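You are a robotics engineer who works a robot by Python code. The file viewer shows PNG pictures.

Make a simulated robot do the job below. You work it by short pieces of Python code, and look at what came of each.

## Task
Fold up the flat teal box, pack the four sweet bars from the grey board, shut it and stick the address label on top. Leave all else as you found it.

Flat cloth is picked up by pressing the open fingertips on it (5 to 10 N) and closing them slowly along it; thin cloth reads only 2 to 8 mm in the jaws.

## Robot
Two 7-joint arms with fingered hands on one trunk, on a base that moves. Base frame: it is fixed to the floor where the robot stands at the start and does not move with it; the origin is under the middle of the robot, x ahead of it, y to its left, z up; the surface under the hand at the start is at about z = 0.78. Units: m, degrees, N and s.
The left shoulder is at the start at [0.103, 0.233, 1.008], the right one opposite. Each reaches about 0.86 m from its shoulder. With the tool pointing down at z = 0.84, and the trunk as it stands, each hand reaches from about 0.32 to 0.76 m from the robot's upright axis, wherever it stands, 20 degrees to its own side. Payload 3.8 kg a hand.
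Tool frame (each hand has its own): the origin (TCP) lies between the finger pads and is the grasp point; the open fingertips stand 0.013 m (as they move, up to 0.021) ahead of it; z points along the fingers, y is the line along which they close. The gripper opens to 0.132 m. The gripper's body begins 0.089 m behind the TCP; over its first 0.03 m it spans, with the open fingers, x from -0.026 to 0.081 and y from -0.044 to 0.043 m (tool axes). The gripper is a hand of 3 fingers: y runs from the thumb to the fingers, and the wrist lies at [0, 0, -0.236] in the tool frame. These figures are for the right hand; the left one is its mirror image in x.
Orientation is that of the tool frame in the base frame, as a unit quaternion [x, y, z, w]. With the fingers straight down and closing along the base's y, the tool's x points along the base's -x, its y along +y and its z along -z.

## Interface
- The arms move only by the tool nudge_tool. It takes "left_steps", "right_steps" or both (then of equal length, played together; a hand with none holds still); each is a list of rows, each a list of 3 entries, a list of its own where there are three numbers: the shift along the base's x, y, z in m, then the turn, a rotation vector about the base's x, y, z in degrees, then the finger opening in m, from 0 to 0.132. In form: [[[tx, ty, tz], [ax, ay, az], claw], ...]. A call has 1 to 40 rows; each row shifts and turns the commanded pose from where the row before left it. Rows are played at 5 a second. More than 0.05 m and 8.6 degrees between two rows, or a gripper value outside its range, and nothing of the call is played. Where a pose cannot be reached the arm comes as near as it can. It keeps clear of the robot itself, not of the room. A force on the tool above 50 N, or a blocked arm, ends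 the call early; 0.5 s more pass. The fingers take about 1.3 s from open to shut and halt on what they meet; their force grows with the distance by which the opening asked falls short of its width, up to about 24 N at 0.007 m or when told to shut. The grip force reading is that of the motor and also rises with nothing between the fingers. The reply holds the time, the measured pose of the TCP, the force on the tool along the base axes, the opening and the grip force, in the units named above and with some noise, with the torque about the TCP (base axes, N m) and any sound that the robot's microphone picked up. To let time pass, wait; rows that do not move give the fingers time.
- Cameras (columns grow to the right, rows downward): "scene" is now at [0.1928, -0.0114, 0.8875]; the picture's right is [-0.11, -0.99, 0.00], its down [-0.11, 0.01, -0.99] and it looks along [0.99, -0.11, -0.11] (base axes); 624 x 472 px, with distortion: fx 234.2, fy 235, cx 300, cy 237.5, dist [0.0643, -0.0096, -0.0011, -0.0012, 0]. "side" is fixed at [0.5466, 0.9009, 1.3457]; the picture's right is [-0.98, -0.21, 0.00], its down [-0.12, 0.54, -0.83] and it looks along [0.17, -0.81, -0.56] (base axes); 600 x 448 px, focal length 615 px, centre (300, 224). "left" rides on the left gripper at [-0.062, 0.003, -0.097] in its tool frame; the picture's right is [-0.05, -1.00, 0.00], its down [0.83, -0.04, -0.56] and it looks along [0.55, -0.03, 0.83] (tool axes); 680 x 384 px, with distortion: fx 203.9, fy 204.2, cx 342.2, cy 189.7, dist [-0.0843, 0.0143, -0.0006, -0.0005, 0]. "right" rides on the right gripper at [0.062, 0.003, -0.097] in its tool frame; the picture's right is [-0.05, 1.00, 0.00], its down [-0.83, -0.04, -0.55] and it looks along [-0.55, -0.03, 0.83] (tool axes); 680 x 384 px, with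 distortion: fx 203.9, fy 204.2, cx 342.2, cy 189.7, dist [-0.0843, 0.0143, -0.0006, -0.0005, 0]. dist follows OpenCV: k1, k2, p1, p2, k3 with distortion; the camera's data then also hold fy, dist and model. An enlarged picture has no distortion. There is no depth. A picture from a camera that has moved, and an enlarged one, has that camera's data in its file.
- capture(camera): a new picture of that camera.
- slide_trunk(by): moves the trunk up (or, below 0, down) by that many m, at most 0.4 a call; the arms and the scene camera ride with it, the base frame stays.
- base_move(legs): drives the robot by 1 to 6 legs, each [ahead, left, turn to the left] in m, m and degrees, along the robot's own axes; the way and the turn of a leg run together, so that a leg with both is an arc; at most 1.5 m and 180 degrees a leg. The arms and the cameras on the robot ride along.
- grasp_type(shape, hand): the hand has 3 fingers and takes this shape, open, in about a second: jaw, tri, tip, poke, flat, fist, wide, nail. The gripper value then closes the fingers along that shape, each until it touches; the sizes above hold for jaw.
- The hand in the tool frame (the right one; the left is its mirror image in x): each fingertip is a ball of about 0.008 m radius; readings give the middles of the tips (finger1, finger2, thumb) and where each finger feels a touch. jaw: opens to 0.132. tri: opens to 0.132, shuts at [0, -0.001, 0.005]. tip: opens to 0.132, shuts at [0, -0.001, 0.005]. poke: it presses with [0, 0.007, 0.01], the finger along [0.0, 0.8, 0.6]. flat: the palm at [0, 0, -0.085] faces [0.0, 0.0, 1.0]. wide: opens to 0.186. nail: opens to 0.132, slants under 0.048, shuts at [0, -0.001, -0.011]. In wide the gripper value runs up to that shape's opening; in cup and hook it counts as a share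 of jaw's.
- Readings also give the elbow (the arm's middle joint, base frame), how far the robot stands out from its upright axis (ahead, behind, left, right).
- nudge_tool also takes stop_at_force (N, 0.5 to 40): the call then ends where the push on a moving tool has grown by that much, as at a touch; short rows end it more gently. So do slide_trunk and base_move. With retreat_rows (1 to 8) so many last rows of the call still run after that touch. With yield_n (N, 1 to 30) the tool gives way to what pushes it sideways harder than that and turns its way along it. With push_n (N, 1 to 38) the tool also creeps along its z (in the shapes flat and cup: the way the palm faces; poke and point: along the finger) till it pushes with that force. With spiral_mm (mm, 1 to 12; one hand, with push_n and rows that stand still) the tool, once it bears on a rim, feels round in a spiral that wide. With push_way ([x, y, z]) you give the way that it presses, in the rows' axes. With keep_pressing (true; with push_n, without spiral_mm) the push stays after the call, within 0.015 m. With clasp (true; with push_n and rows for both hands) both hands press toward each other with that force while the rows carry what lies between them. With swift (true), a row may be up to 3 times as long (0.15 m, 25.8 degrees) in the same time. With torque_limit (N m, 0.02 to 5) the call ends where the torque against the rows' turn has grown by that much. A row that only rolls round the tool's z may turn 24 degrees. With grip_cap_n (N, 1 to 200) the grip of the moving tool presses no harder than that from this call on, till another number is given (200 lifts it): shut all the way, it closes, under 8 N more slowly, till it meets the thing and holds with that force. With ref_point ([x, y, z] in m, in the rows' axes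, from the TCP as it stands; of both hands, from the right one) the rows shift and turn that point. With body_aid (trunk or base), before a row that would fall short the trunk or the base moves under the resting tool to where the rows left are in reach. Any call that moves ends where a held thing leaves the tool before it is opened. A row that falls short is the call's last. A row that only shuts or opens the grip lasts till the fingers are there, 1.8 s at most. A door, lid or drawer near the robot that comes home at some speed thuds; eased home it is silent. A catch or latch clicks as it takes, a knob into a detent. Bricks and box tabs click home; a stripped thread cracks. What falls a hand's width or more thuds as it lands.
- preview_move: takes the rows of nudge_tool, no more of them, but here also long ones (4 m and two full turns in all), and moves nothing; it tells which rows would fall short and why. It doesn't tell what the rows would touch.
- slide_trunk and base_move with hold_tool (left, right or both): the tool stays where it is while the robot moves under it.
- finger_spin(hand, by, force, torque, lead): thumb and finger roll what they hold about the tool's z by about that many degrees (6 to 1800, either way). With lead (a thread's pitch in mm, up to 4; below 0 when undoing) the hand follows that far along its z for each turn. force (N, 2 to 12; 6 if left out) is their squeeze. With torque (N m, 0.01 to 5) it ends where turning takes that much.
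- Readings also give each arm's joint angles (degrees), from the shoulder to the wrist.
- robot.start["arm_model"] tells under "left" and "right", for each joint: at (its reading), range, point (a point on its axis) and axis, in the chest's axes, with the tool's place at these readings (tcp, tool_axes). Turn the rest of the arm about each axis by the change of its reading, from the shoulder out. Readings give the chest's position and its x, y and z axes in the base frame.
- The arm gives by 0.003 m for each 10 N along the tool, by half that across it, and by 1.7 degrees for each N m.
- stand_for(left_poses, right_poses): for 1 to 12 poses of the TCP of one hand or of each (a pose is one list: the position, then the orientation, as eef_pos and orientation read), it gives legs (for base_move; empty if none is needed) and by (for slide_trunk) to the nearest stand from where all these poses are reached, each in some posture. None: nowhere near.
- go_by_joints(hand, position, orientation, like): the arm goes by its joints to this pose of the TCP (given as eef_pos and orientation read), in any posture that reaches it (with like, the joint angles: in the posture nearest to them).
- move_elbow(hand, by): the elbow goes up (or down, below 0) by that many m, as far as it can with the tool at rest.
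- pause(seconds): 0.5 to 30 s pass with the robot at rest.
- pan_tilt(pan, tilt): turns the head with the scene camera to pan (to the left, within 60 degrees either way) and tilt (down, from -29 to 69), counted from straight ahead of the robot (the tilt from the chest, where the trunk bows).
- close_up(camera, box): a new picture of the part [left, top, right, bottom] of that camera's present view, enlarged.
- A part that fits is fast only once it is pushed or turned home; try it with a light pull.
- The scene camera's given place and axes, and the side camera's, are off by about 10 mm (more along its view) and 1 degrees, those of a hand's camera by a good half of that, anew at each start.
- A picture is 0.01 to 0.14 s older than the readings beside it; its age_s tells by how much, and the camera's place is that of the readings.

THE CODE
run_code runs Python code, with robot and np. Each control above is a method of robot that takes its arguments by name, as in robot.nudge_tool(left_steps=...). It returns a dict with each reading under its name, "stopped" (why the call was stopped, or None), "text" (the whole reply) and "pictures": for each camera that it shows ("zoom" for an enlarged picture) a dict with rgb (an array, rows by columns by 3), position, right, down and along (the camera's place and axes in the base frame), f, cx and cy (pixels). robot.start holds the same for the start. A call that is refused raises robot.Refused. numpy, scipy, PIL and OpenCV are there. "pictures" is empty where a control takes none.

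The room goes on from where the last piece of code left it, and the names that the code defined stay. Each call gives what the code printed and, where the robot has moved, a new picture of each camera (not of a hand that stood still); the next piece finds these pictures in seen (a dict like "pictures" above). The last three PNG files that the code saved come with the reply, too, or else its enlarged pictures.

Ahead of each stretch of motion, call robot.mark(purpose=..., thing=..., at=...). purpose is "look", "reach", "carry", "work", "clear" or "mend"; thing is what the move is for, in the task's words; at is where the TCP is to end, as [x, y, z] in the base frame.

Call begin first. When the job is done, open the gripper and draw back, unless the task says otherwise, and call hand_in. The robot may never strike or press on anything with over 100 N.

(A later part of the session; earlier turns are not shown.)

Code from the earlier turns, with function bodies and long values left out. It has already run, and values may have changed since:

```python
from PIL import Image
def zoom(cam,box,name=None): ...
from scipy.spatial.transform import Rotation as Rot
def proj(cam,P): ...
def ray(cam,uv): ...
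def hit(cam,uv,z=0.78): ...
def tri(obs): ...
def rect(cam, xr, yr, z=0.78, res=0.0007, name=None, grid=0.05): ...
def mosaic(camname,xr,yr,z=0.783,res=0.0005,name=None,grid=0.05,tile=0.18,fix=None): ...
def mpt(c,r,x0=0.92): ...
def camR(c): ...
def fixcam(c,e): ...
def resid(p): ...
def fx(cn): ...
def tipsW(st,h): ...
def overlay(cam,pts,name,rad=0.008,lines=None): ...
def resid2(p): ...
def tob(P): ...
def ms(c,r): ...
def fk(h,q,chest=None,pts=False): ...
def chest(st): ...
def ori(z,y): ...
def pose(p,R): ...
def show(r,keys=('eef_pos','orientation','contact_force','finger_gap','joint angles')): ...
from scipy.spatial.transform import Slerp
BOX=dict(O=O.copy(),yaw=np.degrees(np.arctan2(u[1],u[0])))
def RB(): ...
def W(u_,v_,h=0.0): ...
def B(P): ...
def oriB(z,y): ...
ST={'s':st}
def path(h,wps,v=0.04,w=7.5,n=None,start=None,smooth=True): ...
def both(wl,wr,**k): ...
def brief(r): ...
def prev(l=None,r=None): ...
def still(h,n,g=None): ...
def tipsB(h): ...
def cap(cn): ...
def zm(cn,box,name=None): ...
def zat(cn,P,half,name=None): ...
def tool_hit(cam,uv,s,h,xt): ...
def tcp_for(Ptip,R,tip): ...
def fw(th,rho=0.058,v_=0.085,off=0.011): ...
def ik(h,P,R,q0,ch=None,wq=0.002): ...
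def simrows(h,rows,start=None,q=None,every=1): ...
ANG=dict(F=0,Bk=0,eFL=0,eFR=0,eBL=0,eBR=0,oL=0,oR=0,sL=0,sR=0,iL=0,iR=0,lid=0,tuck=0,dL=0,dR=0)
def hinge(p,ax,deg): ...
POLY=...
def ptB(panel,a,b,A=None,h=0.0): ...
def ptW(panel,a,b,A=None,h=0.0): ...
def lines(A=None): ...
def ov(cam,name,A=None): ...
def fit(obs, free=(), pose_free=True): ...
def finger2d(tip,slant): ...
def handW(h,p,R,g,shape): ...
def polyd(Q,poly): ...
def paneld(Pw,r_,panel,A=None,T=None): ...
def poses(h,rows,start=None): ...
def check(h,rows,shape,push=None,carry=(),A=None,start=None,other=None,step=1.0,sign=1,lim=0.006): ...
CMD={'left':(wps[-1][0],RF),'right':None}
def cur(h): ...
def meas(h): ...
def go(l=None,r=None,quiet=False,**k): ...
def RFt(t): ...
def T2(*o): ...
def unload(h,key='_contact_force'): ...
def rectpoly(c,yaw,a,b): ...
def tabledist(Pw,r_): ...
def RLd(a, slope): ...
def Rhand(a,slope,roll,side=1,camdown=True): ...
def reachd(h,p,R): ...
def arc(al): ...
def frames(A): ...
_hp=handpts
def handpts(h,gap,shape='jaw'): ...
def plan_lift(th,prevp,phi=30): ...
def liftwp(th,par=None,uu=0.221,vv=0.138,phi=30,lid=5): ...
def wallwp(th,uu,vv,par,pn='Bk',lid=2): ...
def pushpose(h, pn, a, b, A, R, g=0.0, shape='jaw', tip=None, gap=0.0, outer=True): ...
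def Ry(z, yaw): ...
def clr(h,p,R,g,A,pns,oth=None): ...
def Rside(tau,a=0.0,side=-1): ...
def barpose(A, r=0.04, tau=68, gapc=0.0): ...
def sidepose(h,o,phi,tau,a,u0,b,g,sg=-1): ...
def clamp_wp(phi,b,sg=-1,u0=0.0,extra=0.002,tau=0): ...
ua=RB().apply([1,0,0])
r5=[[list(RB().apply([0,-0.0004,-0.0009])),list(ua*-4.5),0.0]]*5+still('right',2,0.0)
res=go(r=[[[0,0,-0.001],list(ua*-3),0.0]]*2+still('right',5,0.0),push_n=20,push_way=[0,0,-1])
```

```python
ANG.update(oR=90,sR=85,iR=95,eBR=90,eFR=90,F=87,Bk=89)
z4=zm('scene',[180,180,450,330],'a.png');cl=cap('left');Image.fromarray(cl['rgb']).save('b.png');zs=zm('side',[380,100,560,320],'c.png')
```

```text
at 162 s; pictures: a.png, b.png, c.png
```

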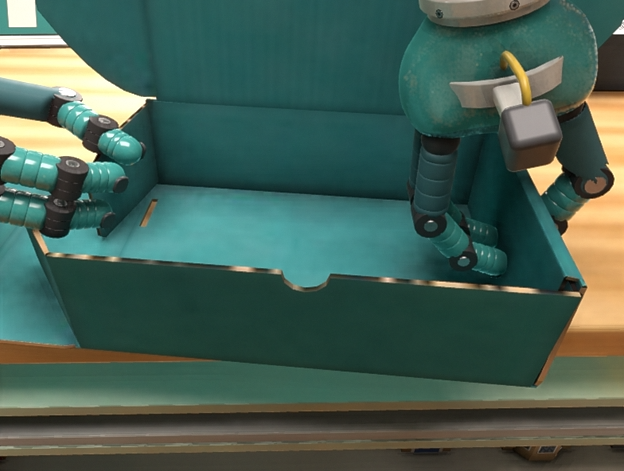

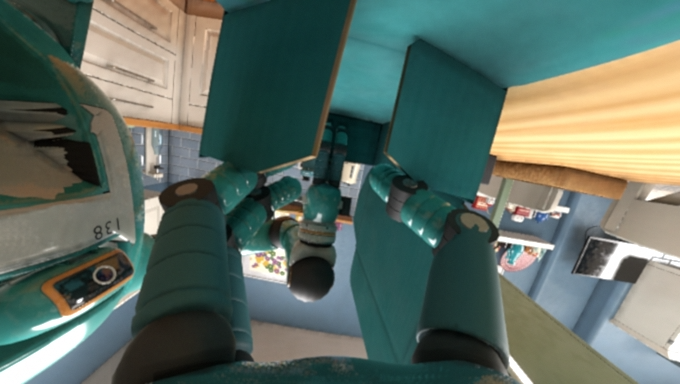

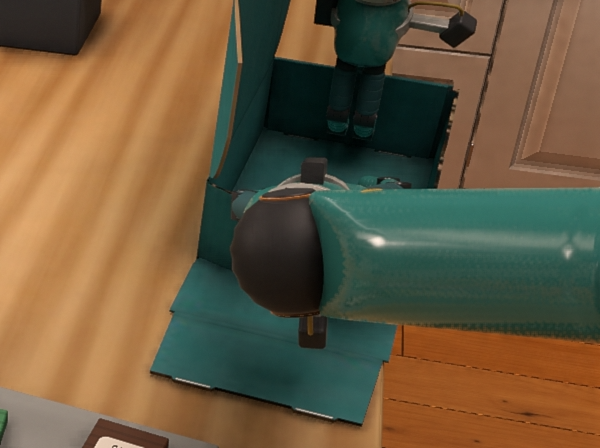

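```python
ANG.update(eFL=60,eBL=68)
fit([(zs,(151,371),'iL',.073,.2737),(zs,(363,424),'iL',-.073,.2737),(zs,(197,257),'base',.079,.1217),(z4,(45,252),'F',-.151,.1205),(z4,(581,293),'F',-.151,-.1205),(z4,(79,346),'base',-.079,.1217),(z4,(536,385),'base',-.079,-.1217),(z4,(150,213),'base',.042,.1167),(z4,(146,99),'Bk',.153,.1205),(zs,(207,179),'Bk',.153,.1205),
(cl,(507,88),'Bk',.079,.1205),(cl,(200,156),'F',-.151,.1205),(cl,(315,157),'eFL',-.134,.1945),(cl,(410,46),'eBL',.086,.1945),(cl,(385,151),'eBL',.134,.1945),(zs,(458,92),'F',-.151,-.1205)],free=['F','Bk','eBL','eFL'])
ov(z4,'a.png');ov(zs,'b.png');ov(cl,'c.png')
for t_ in ([-0.0178,0.0472,-0.021],[-0.007,-0.0406,-0.0108]): print(B(meas('left')[0]+meas('left')[1].apply(t_)))
print(B(meas('right')[0]))
```

```text
O [ 0.4592 -0.0491] yaw -10.65 {'F': 84.8, 'Bk': 91.4, 'eBL': 76.0, 'eFL': 49.2} res mm [0.5 1.  1.9 1.1 0.9 1.5 0.6 1.7 0.4 3.8 0.2 2.5 1.7 1.7 1.9 1.5]
[-0.0602  0.1384  0.0697]
[0.0286 0.1332 0.0641]
[-0.0019 -0.1175  0.0306]
at 162 s; pictures: a.png, b.png, c.png
```

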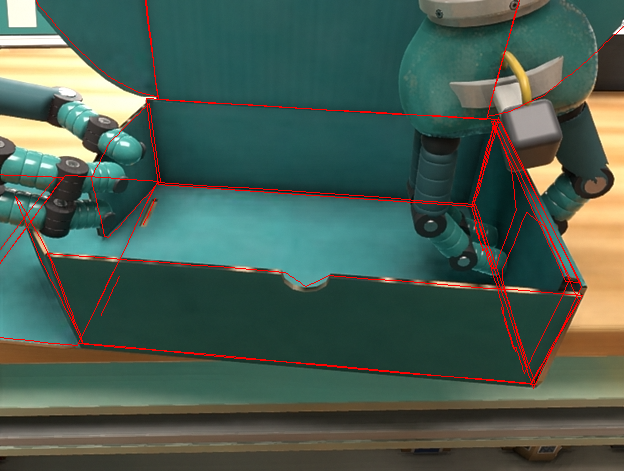

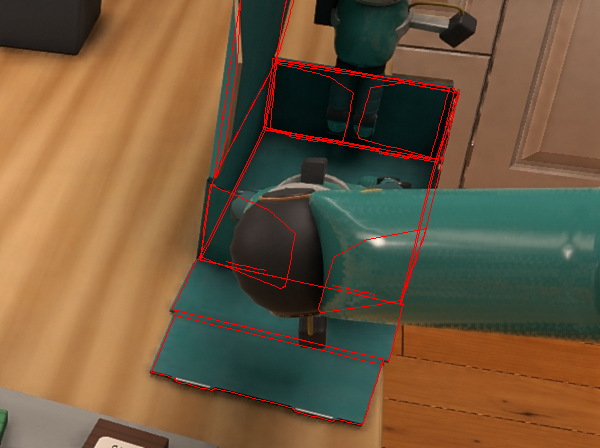

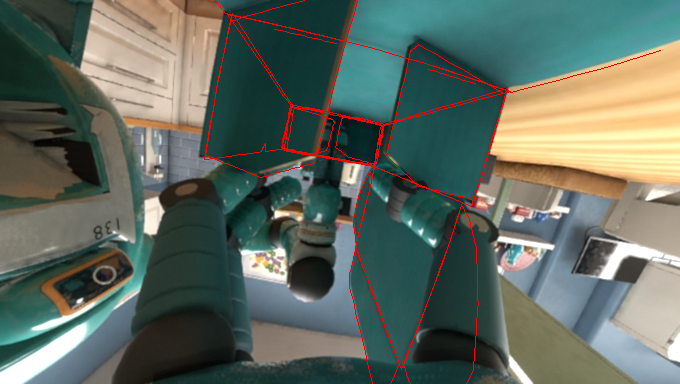

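```python
unload('right')
Rt=Rside(0,0,-1);GT=0.036
p0=cur('right')[0];pb=B(p0);print(pb)
w=[(W(pb[0],-0.121,0.034),Slerp([0,1],Rot.concatenate([cur('right')[1],Rt]))(0.35),0.03),(W(-0.002,-0.122,0.075),Slerp([0,1],Rot.concatenate([cur('right')[1],Rt]))(0.8),0.036),(W(-0.002,-0.13,0.098),Rt,GT),(W(-0.002,-0.1185-(GT/2+0.007),0.095),Rt,GT)]
rr=[[[0,0,0.004],[0,0,0],0.024]];rr+=path('right',w,v=0.02,start=poses('right',rr)[-1])
check('right',rr,'jaw')
robot.mark(purpose='reach',thing='flat teal box (top of the right wall)',at=list(map(float,w[-1][0])))
res=go(r=rr);print(tipsB('right'))
zs=zm('side',[425,110,545,200],'a.png');z4=zm('scene',[360,180,460,300],'b.png');ov(cap('right'),'c.png')
```

```text
[-0.0017 -0.1186  0.025 ]
1 [-0.002 -0.119  0.029] oR:thm 3.8 iR:f+d 4.3 
2 [-0.002 -0.121  0.035] 
3 [-0.002 -0.122  0.053] 
4 [-0.002 -0.122  0.075] 
5 [-0.002 -0.127  0.096] 
6 [-0.002 -0.144  0.095] 
right off target by [-0.  -3.  -3.9]
left B [-0.0096  0.1145  0.0706] z [ 0.04 -0.93 -0.38] y [-0.99 -0.09  0.13] F [-3.1, 0.5, 14.0] gap 0.0429 gf 0.8 q [ 65.  52. -77.  75. -22.  54.  -8.]
right B [-0.002  -0.1465  0.0911] z [-0.   -0.01 -1.  ] y [-0.01  1.   -0.01] F [-0.7, -0.3, 0.1] gap 0.0375 gf 0.2 q [ 72.  60. -65. 110.  80. -87. -15.]
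t 164.1 stopped None ['left_still pressing with: 14', 'left_touch: [[-0.0195, 0.0505, -0.0236], -, [-0.0066, -0.0418, -0.0109]]', 'right_touch: [-, [-0.012, 0.0244, 0.0132], -]', "right joints allow a turn about the tool's z of: [190.0, -150.0]", 'heard: click, click']
[[-0.0139 -0.1209  0.0864]
 [ 0.0103 -0.1201  0.0855]
 [-0.0017 -0.1733  0.0872]]
at 164 s; pictures: scene, right, side, a.png, b.png, c.png
```

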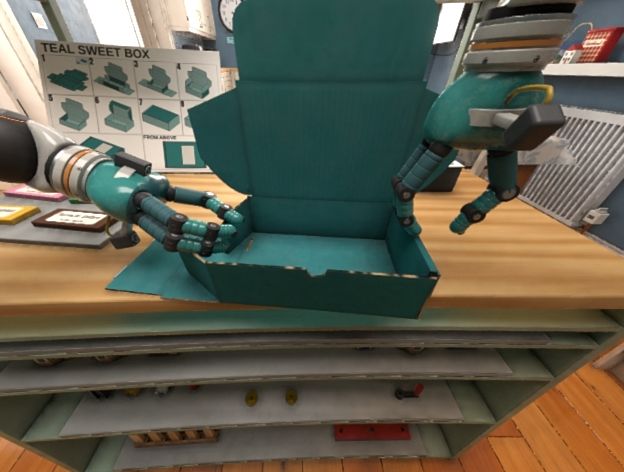

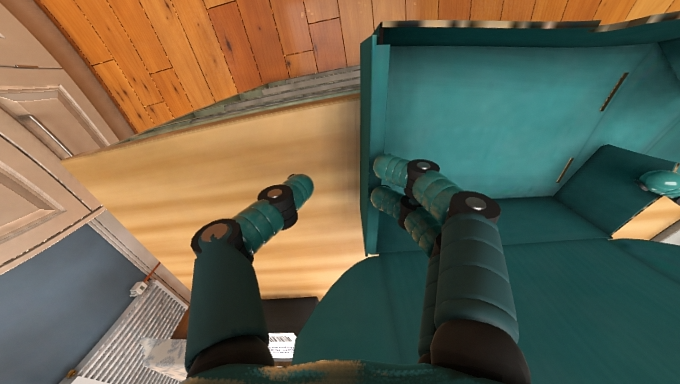

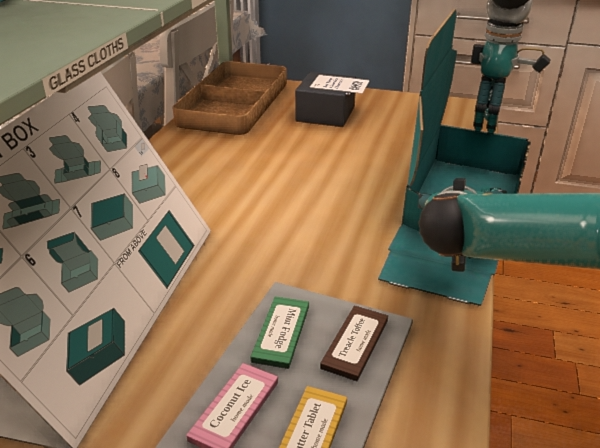

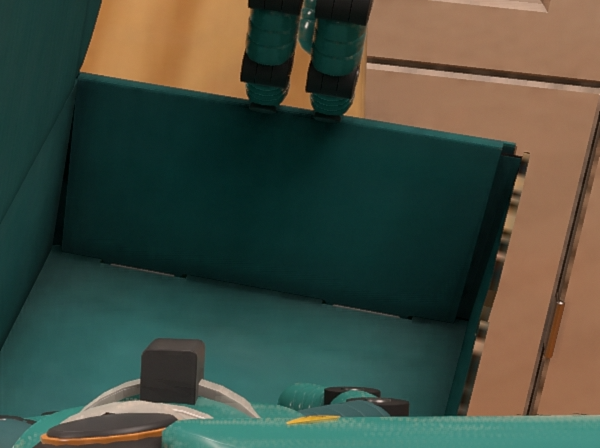

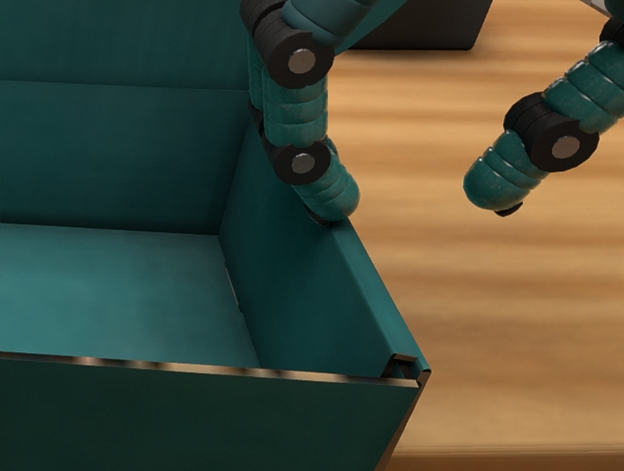

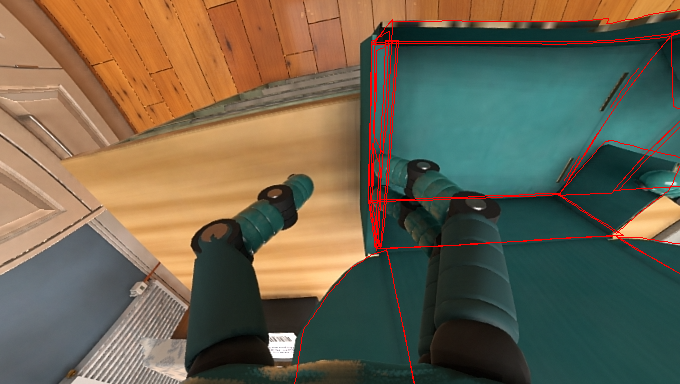

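```python
import inspect
for cn in ['scene','side','left','right']:
    p=cap(cn)
print(type(p))
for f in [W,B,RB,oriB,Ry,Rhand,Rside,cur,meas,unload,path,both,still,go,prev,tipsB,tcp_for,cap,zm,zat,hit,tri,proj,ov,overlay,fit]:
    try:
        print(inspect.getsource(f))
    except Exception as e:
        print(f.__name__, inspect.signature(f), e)
```

```text
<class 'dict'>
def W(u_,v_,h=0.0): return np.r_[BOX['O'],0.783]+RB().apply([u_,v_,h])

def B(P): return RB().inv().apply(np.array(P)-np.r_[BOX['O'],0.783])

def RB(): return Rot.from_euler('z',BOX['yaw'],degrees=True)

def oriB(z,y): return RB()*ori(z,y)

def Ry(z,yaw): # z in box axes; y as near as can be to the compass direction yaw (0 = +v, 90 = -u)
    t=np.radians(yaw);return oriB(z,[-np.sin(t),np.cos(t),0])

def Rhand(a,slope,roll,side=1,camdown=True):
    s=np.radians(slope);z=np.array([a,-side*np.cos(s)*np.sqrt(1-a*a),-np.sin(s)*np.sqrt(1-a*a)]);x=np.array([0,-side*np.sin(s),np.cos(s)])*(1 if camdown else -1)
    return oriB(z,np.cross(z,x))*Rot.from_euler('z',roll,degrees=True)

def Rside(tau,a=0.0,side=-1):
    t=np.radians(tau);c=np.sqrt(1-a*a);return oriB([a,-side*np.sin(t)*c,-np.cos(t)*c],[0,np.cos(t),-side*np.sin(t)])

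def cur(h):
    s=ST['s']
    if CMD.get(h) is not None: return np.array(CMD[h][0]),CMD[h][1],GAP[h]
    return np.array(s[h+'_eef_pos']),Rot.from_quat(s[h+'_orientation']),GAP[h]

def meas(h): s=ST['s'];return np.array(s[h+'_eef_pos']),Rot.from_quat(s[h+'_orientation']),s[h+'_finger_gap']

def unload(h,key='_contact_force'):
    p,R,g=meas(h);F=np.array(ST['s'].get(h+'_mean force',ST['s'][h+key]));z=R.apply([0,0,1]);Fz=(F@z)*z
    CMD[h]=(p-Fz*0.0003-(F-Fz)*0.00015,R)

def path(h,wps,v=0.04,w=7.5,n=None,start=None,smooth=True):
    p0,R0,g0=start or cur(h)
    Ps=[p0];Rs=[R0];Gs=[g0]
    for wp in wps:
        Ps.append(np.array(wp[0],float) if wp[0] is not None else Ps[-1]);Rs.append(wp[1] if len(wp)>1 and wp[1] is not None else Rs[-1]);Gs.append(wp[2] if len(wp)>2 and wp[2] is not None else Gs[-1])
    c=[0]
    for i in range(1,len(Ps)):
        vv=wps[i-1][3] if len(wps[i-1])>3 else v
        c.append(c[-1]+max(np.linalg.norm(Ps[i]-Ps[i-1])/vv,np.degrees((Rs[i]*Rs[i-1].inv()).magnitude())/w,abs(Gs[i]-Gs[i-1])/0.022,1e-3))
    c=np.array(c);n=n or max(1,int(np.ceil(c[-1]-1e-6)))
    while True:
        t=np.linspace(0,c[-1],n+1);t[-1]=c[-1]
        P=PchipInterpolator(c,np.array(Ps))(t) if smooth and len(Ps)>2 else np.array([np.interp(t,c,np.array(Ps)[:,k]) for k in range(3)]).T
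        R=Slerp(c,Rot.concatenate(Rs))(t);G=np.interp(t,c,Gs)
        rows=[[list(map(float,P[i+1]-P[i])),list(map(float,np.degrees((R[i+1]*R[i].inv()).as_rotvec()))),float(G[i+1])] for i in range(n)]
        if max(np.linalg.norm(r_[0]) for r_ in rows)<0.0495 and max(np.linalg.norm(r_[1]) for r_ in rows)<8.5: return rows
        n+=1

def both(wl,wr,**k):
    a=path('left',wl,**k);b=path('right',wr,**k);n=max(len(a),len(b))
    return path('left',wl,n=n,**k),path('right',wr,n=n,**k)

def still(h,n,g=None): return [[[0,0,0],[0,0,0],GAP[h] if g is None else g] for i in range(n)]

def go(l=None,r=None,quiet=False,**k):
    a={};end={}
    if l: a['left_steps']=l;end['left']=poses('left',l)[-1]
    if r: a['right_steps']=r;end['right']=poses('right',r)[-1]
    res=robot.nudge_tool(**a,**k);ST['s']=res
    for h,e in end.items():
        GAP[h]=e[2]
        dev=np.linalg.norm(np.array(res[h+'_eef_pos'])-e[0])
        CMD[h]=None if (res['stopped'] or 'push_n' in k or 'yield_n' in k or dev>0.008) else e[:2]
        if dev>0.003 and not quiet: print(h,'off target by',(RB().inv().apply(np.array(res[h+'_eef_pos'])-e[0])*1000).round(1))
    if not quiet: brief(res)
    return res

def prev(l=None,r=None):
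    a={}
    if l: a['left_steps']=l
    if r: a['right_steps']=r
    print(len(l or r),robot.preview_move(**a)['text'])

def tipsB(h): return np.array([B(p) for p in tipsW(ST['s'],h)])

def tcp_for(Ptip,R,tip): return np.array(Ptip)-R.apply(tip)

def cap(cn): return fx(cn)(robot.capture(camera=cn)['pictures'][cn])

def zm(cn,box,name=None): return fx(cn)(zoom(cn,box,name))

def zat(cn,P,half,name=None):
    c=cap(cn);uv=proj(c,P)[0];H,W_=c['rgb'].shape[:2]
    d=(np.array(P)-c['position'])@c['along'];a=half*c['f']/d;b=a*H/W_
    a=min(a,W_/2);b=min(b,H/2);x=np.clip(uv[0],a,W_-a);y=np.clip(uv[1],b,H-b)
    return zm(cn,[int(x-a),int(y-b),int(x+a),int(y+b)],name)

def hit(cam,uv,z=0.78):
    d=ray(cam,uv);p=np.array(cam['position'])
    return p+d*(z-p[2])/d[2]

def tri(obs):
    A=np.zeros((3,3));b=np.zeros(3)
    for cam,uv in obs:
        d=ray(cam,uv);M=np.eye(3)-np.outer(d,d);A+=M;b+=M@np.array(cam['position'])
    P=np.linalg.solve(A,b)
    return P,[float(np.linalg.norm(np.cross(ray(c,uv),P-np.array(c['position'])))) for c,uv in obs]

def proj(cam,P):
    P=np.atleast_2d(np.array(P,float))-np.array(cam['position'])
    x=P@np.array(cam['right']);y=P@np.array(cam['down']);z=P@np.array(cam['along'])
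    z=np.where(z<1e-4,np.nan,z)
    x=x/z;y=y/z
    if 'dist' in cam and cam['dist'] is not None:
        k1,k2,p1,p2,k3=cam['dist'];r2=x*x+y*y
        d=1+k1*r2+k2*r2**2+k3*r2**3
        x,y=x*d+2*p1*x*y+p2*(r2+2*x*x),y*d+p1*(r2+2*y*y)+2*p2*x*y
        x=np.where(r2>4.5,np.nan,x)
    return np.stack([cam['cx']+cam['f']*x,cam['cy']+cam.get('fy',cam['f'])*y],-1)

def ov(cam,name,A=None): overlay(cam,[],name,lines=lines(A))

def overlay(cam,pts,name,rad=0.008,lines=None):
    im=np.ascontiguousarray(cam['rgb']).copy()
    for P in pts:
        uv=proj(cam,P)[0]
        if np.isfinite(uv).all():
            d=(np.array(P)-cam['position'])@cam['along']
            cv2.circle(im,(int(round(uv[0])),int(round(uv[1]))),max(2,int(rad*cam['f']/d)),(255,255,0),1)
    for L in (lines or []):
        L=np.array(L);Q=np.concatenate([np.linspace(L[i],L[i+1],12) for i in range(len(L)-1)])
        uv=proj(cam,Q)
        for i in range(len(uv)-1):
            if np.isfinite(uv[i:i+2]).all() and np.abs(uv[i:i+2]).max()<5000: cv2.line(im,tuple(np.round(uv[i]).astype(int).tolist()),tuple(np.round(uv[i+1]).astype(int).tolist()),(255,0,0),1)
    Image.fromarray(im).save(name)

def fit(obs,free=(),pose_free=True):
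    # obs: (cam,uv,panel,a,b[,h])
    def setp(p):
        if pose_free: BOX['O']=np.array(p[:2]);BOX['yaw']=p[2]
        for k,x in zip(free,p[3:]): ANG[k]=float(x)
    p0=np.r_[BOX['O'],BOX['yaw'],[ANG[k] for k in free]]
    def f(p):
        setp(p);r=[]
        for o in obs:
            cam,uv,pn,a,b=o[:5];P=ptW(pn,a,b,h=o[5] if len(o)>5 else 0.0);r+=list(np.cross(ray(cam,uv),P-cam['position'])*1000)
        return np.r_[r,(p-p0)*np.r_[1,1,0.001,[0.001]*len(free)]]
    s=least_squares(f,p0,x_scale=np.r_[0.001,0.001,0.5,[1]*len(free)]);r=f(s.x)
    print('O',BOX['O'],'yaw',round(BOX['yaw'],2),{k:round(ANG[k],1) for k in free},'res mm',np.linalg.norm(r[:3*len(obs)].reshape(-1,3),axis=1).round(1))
at 164 s; pictures: none, as the robot has not moved
```

```python
print(ANG,BOX)
cs=zat('side',W(0,0.0,0.05),0.3,'s.png');ov(cs,'so.png')
cc=zat('scene',W(0,0.0,0.03),0.3,'c.png');ov(cc,'co.png')
Image.fromarray(cs['rgb']).save('s.png')
```

```text
{'F': 84.81042688278848, 'Bk': 91.3914126880566, 'eFL': 49.16117255914314, 'eFR': 90, 'eBL': 75.95194920082189, 'eBR': 90, 'oL': 0, 'oR': 90, 'sL': 0, 'sR': 85, 'iL': 0, 'iR': 95, 'lid': 0, 'tuck': 0, 'dL': 14, 'dR': 0, 'tilt': 0} {'O': array([ 0.4592, -0.0491]), 'yaw': np.float64(-10.647041942938028)}
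at 164 s; pictures: c.png, co.png, s.png
```

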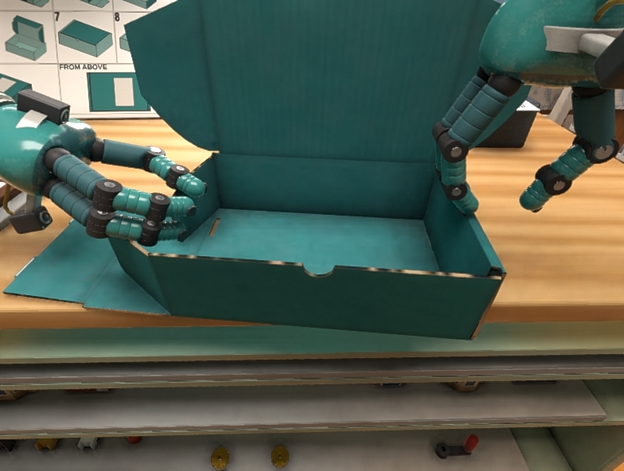

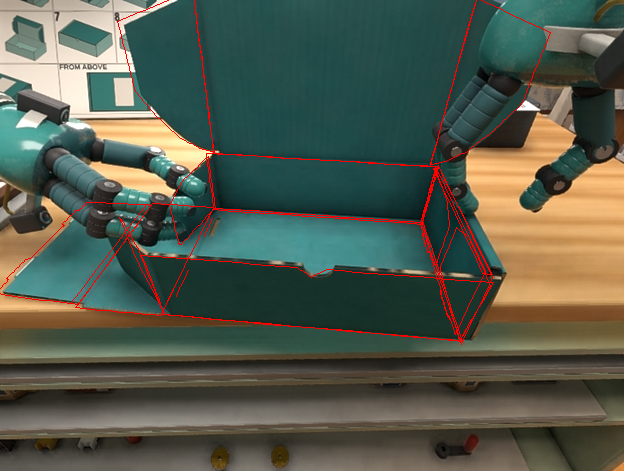

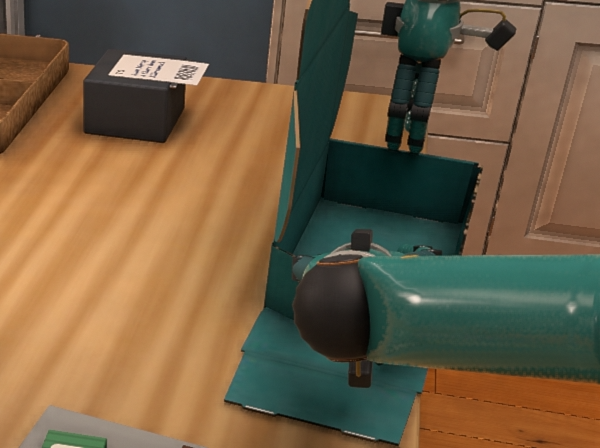

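```python
print(POLY)
c1=zat('scene',W(-0.03,0.17,0.02),0.14,'a.png')
c2=zat('scene',W(-0.03,-0.1,0.03),0.12,'b.png')
c3=zat('side',W(0,0.22,0.0),0.13,'c.png')
```

```text
{'base': [(-0.079, -0.1217), (0.079, -0.1217), (0.079, 0.1217), (-0.079, 0.1217)], 'F': [(-0.079, -0.1205), (-0.151, -0.1205), (-0.151, -0.01), (-0.142, 0), (-0.151, 0.01), (-0.151, 0.1205), (-0.079, 0.1205)], 'Bk': [(0.079, -0.1205), (0.153, -0.1205), (0.153, 0.1205), (0.079, 0.1205)], 'lid': [(0.153, -0.112), (0.3066, -0.112), (0.3066, 0.112), (0.153, 0.112)], 'tuck': [(0.3066, -0.107), (0.36, -0.106), (0.3747, -0.09), (0.3747, 0.09), (0.36, 0.106), (0.3066, 0.107)], 'eFL': [(-0.082, 0.1205), (-0.082, 0.191), (-0.086, 0.1945), (-0.134, 0.1945), (-0.146, 0.17), (-0.149, 0.1205)], 'eBL': [(0.082, 0.1205), (0.082, 0.191), (0.086, 0.1945), (0.134, 0.1945), (0.146, 0.17), (0.149, 0.1205)], 'oL': [(-0.08, 0.1217), (0.08, 0.1217), (0.08, 0.1957), (-0.08, 0.1957)], 'sL': [(-0.076, 0.1957), (0.076, 0.1957), (0.076, 0.2022), (-0.076, 0.2022)], 'iL': [(-0.076, 0.2022), (0.076, 0.2022), (0.073, 0.2737), (0.056, 0.2737), (0.054, 0.277), (0.029, 0.277), (0.027, 0.2737), (-0.027, 0.2737), (-0.029, 0.277), (-0.054, 0.277), (-0.056, 0.2737), (-0.073, 0.2737)], 'dL': [(0.155, 0.112), (0.16, 0.126), (0.172, 0.143), (0.195, 0.161), (0.2205, 0.176), (0.278, 0.176), (0.3004, 0.112)], 'eFR': [(-0.082, -0.1205), (-0.082, -0.191), (-0.086, -0.1945), (-0.134, -0.1945), (-0.146, -0.17), (-0.149, -0.1205)], 'eBR': [(0.082, -0.1205), (0.082, -0.191), (0.086, -0.1945), (0.134, -0.1945), (0.146, -0.17), (0.149, -0.1205)], 'oR': [(-0.08, -0.1217), (0.08, -0.1217), (0.08, -0.1957), (-0.08, -0.1957)], 'sR': [(-0.076, -0.1957), (0.076, -0.1957), (0.076, -0.2022), (-0.076, -0.2022)], 'iR': [(-0.076, -0.2022), (0.076, -0.2022), (0.073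, -0.2737), (0.056, -0.2737), (0.054, -0.277), (0.029, -0.277), (0.027, -0.2737), (-0.027, -0.2737), (-0.029, -0.277), (-0.054, -0.277), (-0.056, -0.2737), (-0.073, -0.2737)], 'dR': [(0.155, -0.112), (0.16, -0.126), (0.172, -0.143), (0.195, -0.161), (0.2205, -0.176), (0.278, -0.176), (0.3004, -0.112)]}
at 164 s; pictures: a.png, b.png, c.png
```

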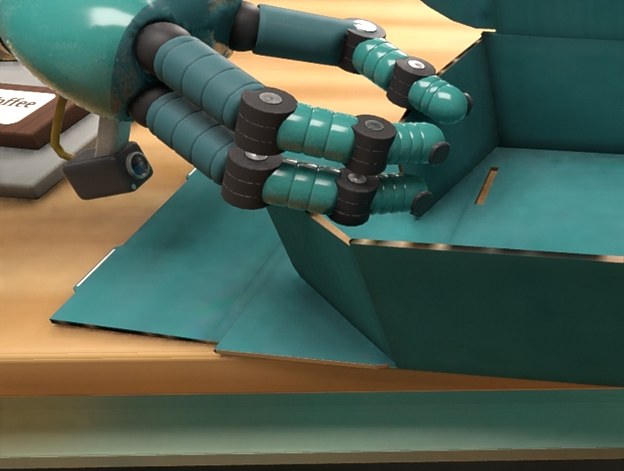

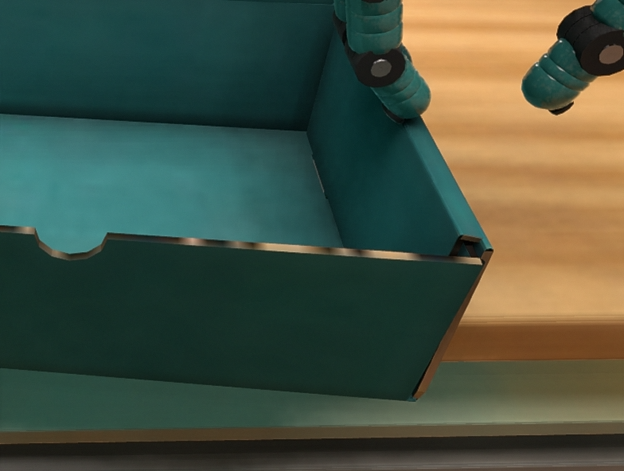

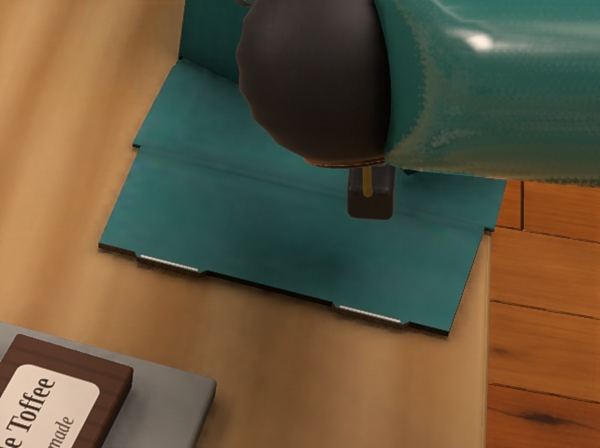

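```python
obs=[(c1,(50,319),'iL',-0.073,0.2737),(c1,(215,350),'oL',-0.08,0.1957),(c1,(498,147),'base',0.079,0.119),(c1,(484,32),'Bk',0.153,0.1205),(c1,(351,240),'F',-0.151,0.1205),
(c2,(416,398),'oR',-0.08,-0.1217),(c2,(107,234),'F',-0.151,-0.012),(c2,(37,228),'F',-0.151,0.012),
(c3,(99,243),'iL',0.073,0.2737),(c3,(448,331),'iL',-0.073,0.2737),(c3,(133,144),'oL',0.08,0.1957),(c3,(495,228),'oL',-0.08,0.1957)]
fit(obs,free=['F','Bk'])
ov(c1,'a.png');ov(c2,'b.png');ov(c3,'c.png')
for h in ['left','right']: print(h,tipsB(h))
print(ST['s']['text'])
```

```text
O [ 0.4613 -0.0557] yaw -10.59 {'F': 84.8, 'Bk': 91.6} res mm [0.3 1.5 2.4 1.4 1.6 3.9 2.3 0.8 1.6 1.2 1.  0.4]
left [[-0.0444  0.1173  0.0619]
 [-0.0402  0.1077  0.0832]
 [ 0.016   0.1194  0.0656]]
right [[-0.0173 -0.1147  0.0864]
 [ 0.0069 -0.1139  0.0855]
 [-0.0051 -0.1671  0.0872]]
time: 164.1
left_eef_pos: [0.4709, 0.0652, 0.8536]
left_orientation: [-0.585, 0.588, -0.336, -0.446]
left_contact_force: [-3.1, 0.5, 14.0]
left_still pressing with: 14
left_ft_torque: [0.24, -0.2, 0.13]
left_finger_gap: 0.0429
left_grasp_force: 0.8
left_shape: jaw
left_fingertips: [[-0.0116, 0.0305, 0.0051], [0.0121, 0.0299, 0.0062], [0.0003, -0.0289, 0.0042]]
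left_touch: [[-0.0195, 0.0505, -0.0236], -, [-0.0066, -0.0418, -0.0109]]
left_joint angles: [65.1, 52.1, -76.7, 75.3, -22.1, 54.2, -7.8]
left_elbow: [0.2781, 0.4259, 1.074]
right_eef_pos: [0.4301, -0.1927, 0.8741]
right_orientation: [0.09, 0.996, -0.004, -0.001]
right_contact_force: [-0.7, -0.3, 0.1]
right_ft_torque: [0.02, 0.0, 0.03]
right_finger_gap: 0.0375
right_grasp_force: 0.2
right_shape: jaw
right_fingertips: [[0.0117, 0.0257, 0.0045], [-0.0125, 0.0264, 0.0054], [-0.0002, -0.0267, 0.0041]]
right_touch: [-, [-0.012, 0.0244, 0.0132], -]
right_joint angles: [72.4, 59.6, -64.6, 109.5, 80.1, -87.2, -15.1]
right_elbow: [0.278, -0.4483, 1.1311]
right joints allow a turn about the tool's z of: [190.0, -150.0]
trunk travel left (down, up): [-0.47, 0.012]
robot x, y, heading: [0.0009, 0.0011, -0.1]
stands out: [0.551, 0.28, 0.496, 0.511]
chest position: [-0.0086, 0.0012, 1.1733]
chest axes: [[0.984, 0.0, -0.1781], [0.0, 1.0, 0.0001], [0.1781, -0.0001, 0.984]]
head pan, tilt: [-5.1, 36.0]
heard: click, click
at 164 s; pictures: a.png, b.png, c.png
```

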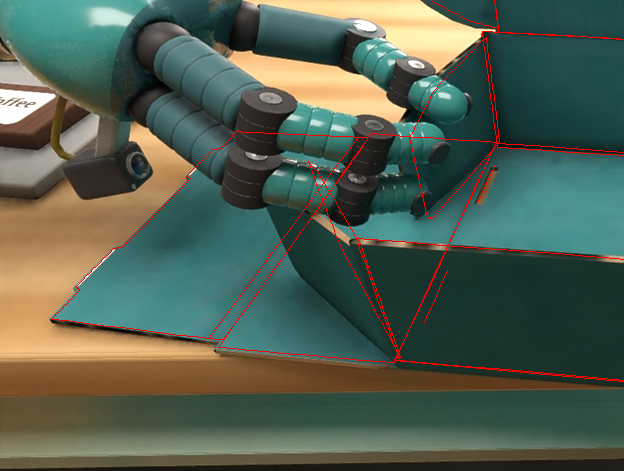

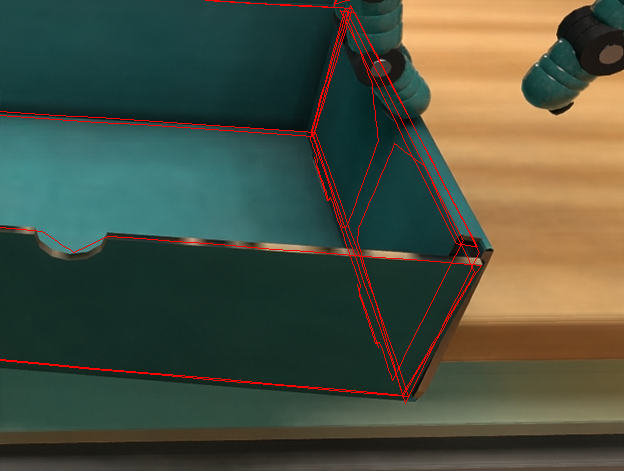

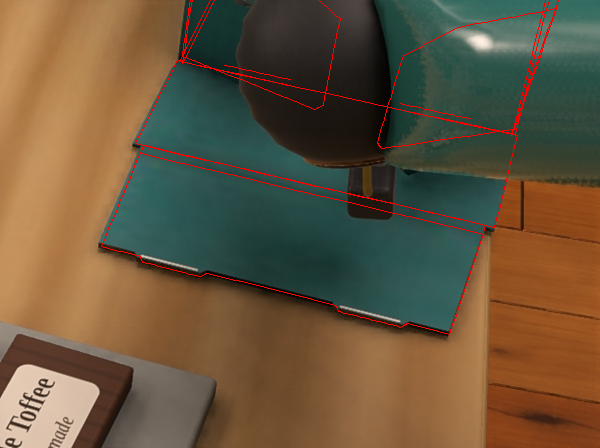

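```python
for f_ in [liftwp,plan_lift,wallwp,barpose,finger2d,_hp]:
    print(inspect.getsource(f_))
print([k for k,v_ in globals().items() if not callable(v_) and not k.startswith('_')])
for g_ in (0.0,0.046,0.09,0.128):
    X,r_,n=handpts('left',g_,'jaw');print(g_);print(np.c_[X[[0,5,8,11,14,17,36,41,44,47,50,53]],r_[[0,5,8,11,14,17,36,41,44,47,50,53]]].round(3))
print(np.c_[X[54:],r_[54:]].round(3),n[54:])
```

```text
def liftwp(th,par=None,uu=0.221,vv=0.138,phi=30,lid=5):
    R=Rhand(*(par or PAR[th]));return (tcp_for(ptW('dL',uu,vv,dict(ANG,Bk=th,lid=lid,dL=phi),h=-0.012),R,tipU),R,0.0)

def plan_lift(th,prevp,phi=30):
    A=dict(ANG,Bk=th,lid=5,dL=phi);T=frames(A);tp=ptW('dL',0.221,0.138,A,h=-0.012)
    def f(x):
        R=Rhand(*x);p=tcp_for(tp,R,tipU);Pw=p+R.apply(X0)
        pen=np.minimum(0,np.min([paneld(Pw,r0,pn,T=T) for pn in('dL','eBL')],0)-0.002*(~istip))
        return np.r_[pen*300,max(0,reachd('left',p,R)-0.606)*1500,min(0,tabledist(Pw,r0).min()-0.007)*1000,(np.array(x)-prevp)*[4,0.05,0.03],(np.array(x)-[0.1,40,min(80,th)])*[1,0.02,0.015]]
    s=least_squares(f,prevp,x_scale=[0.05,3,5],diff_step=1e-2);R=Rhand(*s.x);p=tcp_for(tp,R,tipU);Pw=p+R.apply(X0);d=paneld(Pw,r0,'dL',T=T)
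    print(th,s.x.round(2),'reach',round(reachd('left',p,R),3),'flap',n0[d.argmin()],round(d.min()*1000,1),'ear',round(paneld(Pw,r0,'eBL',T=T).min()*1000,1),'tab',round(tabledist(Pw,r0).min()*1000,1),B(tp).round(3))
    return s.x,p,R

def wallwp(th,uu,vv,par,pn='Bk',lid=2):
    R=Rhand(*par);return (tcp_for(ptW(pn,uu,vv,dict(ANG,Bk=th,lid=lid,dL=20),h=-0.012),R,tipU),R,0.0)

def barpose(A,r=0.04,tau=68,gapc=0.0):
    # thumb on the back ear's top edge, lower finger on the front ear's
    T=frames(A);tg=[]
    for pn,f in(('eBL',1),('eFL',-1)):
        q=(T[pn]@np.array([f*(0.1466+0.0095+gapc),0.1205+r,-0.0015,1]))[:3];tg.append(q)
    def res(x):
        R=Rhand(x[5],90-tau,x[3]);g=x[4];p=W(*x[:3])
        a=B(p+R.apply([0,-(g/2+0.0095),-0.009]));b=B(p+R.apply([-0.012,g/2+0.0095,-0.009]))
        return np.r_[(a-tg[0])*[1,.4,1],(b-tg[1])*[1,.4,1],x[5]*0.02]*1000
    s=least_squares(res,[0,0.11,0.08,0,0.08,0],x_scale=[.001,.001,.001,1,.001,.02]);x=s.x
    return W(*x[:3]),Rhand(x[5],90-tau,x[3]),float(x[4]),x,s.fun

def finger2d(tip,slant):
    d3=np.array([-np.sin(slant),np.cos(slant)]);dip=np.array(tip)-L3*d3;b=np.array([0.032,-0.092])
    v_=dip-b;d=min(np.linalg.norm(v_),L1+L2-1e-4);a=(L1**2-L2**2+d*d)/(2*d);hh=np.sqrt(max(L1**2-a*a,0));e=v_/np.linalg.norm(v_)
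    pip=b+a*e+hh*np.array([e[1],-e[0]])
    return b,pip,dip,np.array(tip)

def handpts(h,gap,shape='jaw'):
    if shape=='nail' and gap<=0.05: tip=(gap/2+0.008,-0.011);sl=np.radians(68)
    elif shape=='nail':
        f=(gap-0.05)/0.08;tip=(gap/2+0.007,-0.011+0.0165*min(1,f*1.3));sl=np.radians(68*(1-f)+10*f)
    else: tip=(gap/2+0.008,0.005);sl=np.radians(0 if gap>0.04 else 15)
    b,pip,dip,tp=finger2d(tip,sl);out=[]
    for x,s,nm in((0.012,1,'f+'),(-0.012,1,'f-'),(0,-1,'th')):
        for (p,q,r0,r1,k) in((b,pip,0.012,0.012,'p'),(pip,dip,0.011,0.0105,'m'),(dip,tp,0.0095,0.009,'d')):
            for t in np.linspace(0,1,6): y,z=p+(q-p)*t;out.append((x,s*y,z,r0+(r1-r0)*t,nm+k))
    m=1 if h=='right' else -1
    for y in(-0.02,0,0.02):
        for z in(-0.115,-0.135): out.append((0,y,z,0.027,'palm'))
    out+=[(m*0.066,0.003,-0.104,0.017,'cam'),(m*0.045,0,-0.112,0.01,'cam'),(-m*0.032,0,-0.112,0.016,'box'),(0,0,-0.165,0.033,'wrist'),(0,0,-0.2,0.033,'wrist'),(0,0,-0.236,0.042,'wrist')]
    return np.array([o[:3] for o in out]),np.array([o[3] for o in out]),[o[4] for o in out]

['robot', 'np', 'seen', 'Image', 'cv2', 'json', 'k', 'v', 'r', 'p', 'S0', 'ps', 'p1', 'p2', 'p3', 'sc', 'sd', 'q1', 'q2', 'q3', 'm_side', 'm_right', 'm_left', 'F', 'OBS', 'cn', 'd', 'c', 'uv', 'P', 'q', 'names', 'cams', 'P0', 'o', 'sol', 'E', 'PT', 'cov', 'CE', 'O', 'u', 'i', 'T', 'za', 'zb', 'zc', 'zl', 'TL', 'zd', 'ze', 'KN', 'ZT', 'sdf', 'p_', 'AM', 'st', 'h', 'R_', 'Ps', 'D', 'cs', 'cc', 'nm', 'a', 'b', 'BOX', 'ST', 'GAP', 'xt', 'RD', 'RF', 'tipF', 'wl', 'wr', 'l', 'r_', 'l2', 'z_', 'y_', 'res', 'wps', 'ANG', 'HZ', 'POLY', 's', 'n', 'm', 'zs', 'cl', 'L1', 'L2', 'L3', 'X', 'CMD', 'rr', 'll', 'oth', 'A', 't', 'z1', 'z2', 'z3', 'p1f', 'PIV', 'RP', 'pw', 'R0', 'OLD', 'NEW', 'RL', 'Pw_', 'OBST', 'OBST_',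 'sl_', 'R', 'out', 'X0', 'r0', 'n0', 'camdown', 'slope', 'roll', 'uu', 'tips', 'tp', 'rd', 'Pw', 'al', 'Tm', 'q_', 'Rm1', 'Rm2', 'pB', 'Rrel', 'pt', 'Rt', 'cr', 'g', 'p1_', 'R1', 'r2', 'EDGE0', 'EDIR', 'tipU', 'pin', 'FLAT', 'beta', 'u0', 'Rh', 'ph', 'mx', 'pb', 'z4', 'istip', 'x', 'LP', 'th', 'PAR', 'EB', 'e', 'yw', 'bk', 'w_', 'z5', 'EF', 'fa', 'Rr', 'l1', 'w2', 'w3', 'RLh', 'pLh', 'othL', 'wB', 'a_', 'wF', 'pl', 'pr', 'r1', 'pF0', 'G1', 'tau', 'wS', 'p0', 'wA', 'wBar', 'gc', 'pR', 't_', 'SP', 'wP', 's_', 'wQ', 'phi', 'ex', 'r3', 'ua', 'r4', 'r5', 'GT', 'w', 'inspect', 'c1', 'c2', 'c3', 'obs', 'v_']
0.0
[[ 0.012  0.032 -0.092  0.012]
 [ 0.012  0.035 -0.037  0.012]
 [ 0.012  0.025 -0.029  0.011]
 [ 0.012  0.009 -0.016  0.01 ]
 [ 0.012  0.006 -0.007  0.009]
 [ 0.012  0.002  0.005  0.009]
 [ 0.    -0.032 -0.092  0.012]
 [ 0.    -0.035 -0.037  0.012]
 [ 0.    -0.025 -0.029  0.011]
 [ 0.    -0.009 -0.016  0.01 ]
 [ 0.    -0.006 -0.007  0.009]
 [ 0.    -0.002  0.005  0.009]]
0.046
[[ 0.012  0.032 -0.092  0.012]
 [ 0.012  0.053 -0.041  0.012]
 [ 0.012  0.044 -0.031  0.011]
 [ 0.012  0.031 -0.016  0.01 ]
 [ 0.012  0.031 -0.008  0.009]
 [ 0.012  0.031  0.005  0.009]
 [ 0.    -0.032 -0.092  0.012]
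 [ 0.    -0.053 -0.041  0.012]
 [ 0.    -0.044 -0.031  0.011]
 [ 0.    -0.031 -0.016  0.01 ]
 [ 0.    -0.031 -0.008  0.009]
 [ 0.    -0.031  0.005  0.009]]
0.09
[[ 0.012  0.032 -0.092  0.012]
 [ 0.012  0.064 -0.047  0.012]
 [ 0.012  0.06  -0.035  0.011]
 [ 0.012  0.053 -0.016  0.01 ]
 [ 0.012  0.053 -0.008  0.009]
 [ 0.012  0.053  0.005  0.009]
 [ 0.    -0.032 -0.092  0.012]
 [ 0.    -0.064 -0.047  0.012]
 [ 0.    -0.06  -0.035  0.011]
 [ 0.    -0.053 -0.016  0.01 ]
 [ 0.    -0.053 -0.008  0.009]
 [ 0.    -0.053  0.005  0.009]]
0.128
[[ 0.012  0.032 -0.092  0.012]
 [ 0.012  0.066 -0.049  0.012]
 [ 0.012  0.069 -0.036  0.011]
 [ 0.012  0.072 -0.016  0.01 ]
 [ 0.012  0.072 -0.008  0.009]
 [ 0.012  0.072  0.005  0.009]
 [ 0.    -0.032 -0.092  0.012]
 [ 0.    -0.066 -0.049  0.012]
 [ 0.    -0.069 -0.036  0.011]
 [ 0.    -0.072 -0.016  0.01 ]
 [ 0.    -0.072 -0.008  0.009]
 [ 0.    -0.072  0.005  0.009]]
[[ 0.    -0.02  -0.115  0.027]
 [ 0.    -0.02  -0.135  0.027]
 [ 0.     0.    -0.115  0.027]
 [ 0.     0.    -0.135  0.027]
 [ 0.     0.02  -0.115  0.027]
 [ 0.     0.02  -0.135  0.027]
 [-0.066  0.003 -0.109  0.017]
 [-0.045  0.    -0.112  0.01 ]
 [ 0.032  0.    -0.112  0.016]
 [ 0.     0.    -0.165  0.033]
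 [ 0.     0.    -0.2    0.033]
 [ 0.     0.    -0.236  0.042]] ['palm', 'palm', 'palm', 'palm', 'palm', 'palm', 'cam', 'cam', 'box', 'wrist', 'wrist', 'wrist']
at 164 s; pictures: none, as the robot has not moved
```

```python
def showwp(wl_):
    for w__ in wl_:
        if w__[0] is None: print(w__);continue
        Rb=RB().inv()*w__[1] if w__[1] is not None else None
        print(B(w__[0]).round(3),None if Rb is None else (Rb.apply([0,0,1]).round(2),Rb.apply([0,1,0]).round(2)),w__[2:])
for nm_ in ['wS','wA','wP','wQ','wBar']:
    print(nm_)
    try: showwp(globals()[nm_])
    except Exception as e: print(e)
```

```text
wS
[-0.055 -0.302 -0.083] (array([ 0.09,  0.79, -0.61]), array([-0.03,  0.62,  0.79])) (0.13,)
[-0.055 -0.303 -0.043] (array([ 0.09,  0.79, -0.61]), array([-0.03,  0.62,  0.79])) (0.13,)
[-0.055 -0.292 -0.   ] (array([ 0.09,  0.76, -0.64]), array([-0.03,  0.64,  0.77])) (0.13,)
[-0.056 -0.273  0.036] (array([ 0.07,  0.73, -0.68]), array([-0.03,  0.68,  0.73])) (0.13,)
[-0.057 -0.246  0.066] (array([ 0.07,  0.68, -0.73]), array([-0.03,  0.73,  0.68])) (0.13,)
wA
[-0.04  -0.108  0.053] (array([-0.22,  0.41, -0.88]), array([0.59, 0.78, 0.22])) (0.0, 0.018)
[-0.037 -0.163  0.06 ] (array([-0.1 ,  0.55, -0.83]), array([0.44, 0.77, 0.46])) (0.01, 0.03)
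[-0.052 -0.294  0.035] (array([ 0.05,  0.73, -0.68]), array([0.04, 0.68, 0.73])) (0.08,)
[-0.056 -0.338 -0.071] (array([ 0.09,  0.79, -0.61]), array([-0.03,  0.62,  0.79])) (0.13, 0.03)
[-0.054 -0.314 -0.087] (array([ 0.09,  0.79, -0.61]), array([-0.03,  0.62,  0.79])) (0.13, 0.015)
wP
[-0.056 -0.269  0.04 ] (array([ 0.08,  0.72, -0.69]), array([-0.02,  0.69,  0.72])) (0.128,)
[-0.049 -0.242  0.072] (array([ 0.06,  0.66, -0.75]), array([-0.02,  0.75,  0.66])) (0.12,)
[-0.035 -0.209  0.097] (array([ 0.03,  0.56, -0.83]), array([-0.02,  0.83,  0.56])) (0.11,)
[-0.019 -0.172  0.112] (array([ 0.01,  0.47, -0.88]), array([-0.03,  0.88,  0.47])) (0.1,)
[-0.01  -0.144  0.115] (array([-0.01,  0.37, -0.93]), array([-0.03,  0.93,  0.37])) (0.095,)
[-0.008 -0.118  0.105] (array([-0.01,  0.26, -0.97]), array([-0.03,  0.97,  0.26])) (0.09,)
[-0.008 -0.106  0.083] (array([-0.  ,  0.14, -0.99]), array([-0.03,  0.99,  0.14])) (0.09,)
[-0.008 -0.107  0.065] (array([-0.  ,  0.03, -1.  ]), array([-0.03,  1.  ,  0.03])) (0.088,)
[-0.008 -0.113  0.051] (array([ 0.  , -0.05, -1.  ]), array([-0.03,  1.  , -0.05])) (0.08,)
[-0.009 -0.063  0.065] (array([ 0.  , -0.09, -1.  ]), array([-0.03,  1.  , -0.09])) (0.066,)
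wQ
[-0.006 -0.099  0.069] (array([-0.  ,  0.07, -1.  ]), array([-0.03,  1.  ,  0.07])) (0.0711255909548628,)
[-0.006 -0.097  0.051] (array([ 0.,  0., -1.]), array([-0.03,  1.  ,  0.  ])) (0.04935086264805867,)
[-0.006 -0.1    0.04 ] (array([ 0.,  0., -1.]), array([-0.03,  1.  ,  0.  ])) (0.03448808420976417,)
[-0.006 -0.105  0.035] (array([ 0.,  0., -1.]), array([-0.03,  1.  ,  0.  ])) (0.02296159982563102,)
[-0.006 -0.109  0.032] (array([ 0.,  0., -1.]), array([-0.03,  1.  ,  0.  ])) (0.015165309400833202,)
wBar
[-0.001  0.122  0.092] (array([ 0.03, -0.93, -0.37]), array([-1.  , -0.07,  0.07])) (0.132,)
[-0.002  0.122  0.087] (array([ 0.04, -0.93, -0.37]), array([-1.  , -0.07,  0.07])) (0.13008679705784348,)
[-0.006  0.122  0.086] (array([ 0.04, -0.93, -0.37]), array([-1.  , -0.07,  0.07])) (0.1075181240462434,)
[-0.01   0.122  0.083] (array([ 0.04, -0.93, -0.37]), array([-0.99, -0.08,  0.09])) (0.08241671228372377,)
[-0.013  0.122  0.078] (array([ 0.03, -0.93, -0.37]), array([-0.99, -0.09,  0.14])) (0.06118298072736735,)
at 164 s; pictures: none, as the robot has not moved
```

```python
CMD['right']=None
RV=Rside(0,0,-1)
pr,Rr,gr=cur('right');print(B(pr))
wR=[(W(-0.005,-0.128,0.106),RV,0.042,0.025),(W(-0.005,-0.07,0.108),RV,0.055),(W(-0.005,-0.038,0.085),RV,0.06),(W(-0.005,-0.036,0.04),RV,0.06),(W(-0.005,-0.036,0.017),RV,0.06,0.02)]
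r=path('right',wR)
othL=handW('left',*meas('left'),'jaw')
check('right',r,'jaw',other=othL,lim=0.012)
simrows('right',r,every=3)
```

```text
[-0.0055 -0.1404  0.0911]
1 [-0.005 -0.124  0.106] 
2 [-0.005 -0.086  0.108] 
3 [-0.005 -0.049  0.099] 
4 [-0.005 -0.037  0.067] 
5 [-0.005 -0.036  0.034] sR:thp 11.0 iR:thp 9.7 
6 [-0.005 -0.036  0.017] TABLE f+d 6.0 base:f+d 3.0 iR:thp 9.1 
1 [ 74.  58. -64. 109.  82. -89. -14.] 0.0 0.0 [ 0.28 -0.44  1.14] [ 0.43 -0.18  1.13]
4 [ 76.  42. -68.  98.  76. -88.  -9.] 0.0 0.0 [ 0.32 -0.36  1.1 ] [ 0.45 -0.09  1.09]
6 [ 73.  40. -71.  94.  72. -84. -11.] 0.0 0.0 [ 0.32 -0.35  1.08] [ 0.45 -0.09  1.04]
at 164 s; pictures: none, as the robot has not moved
```

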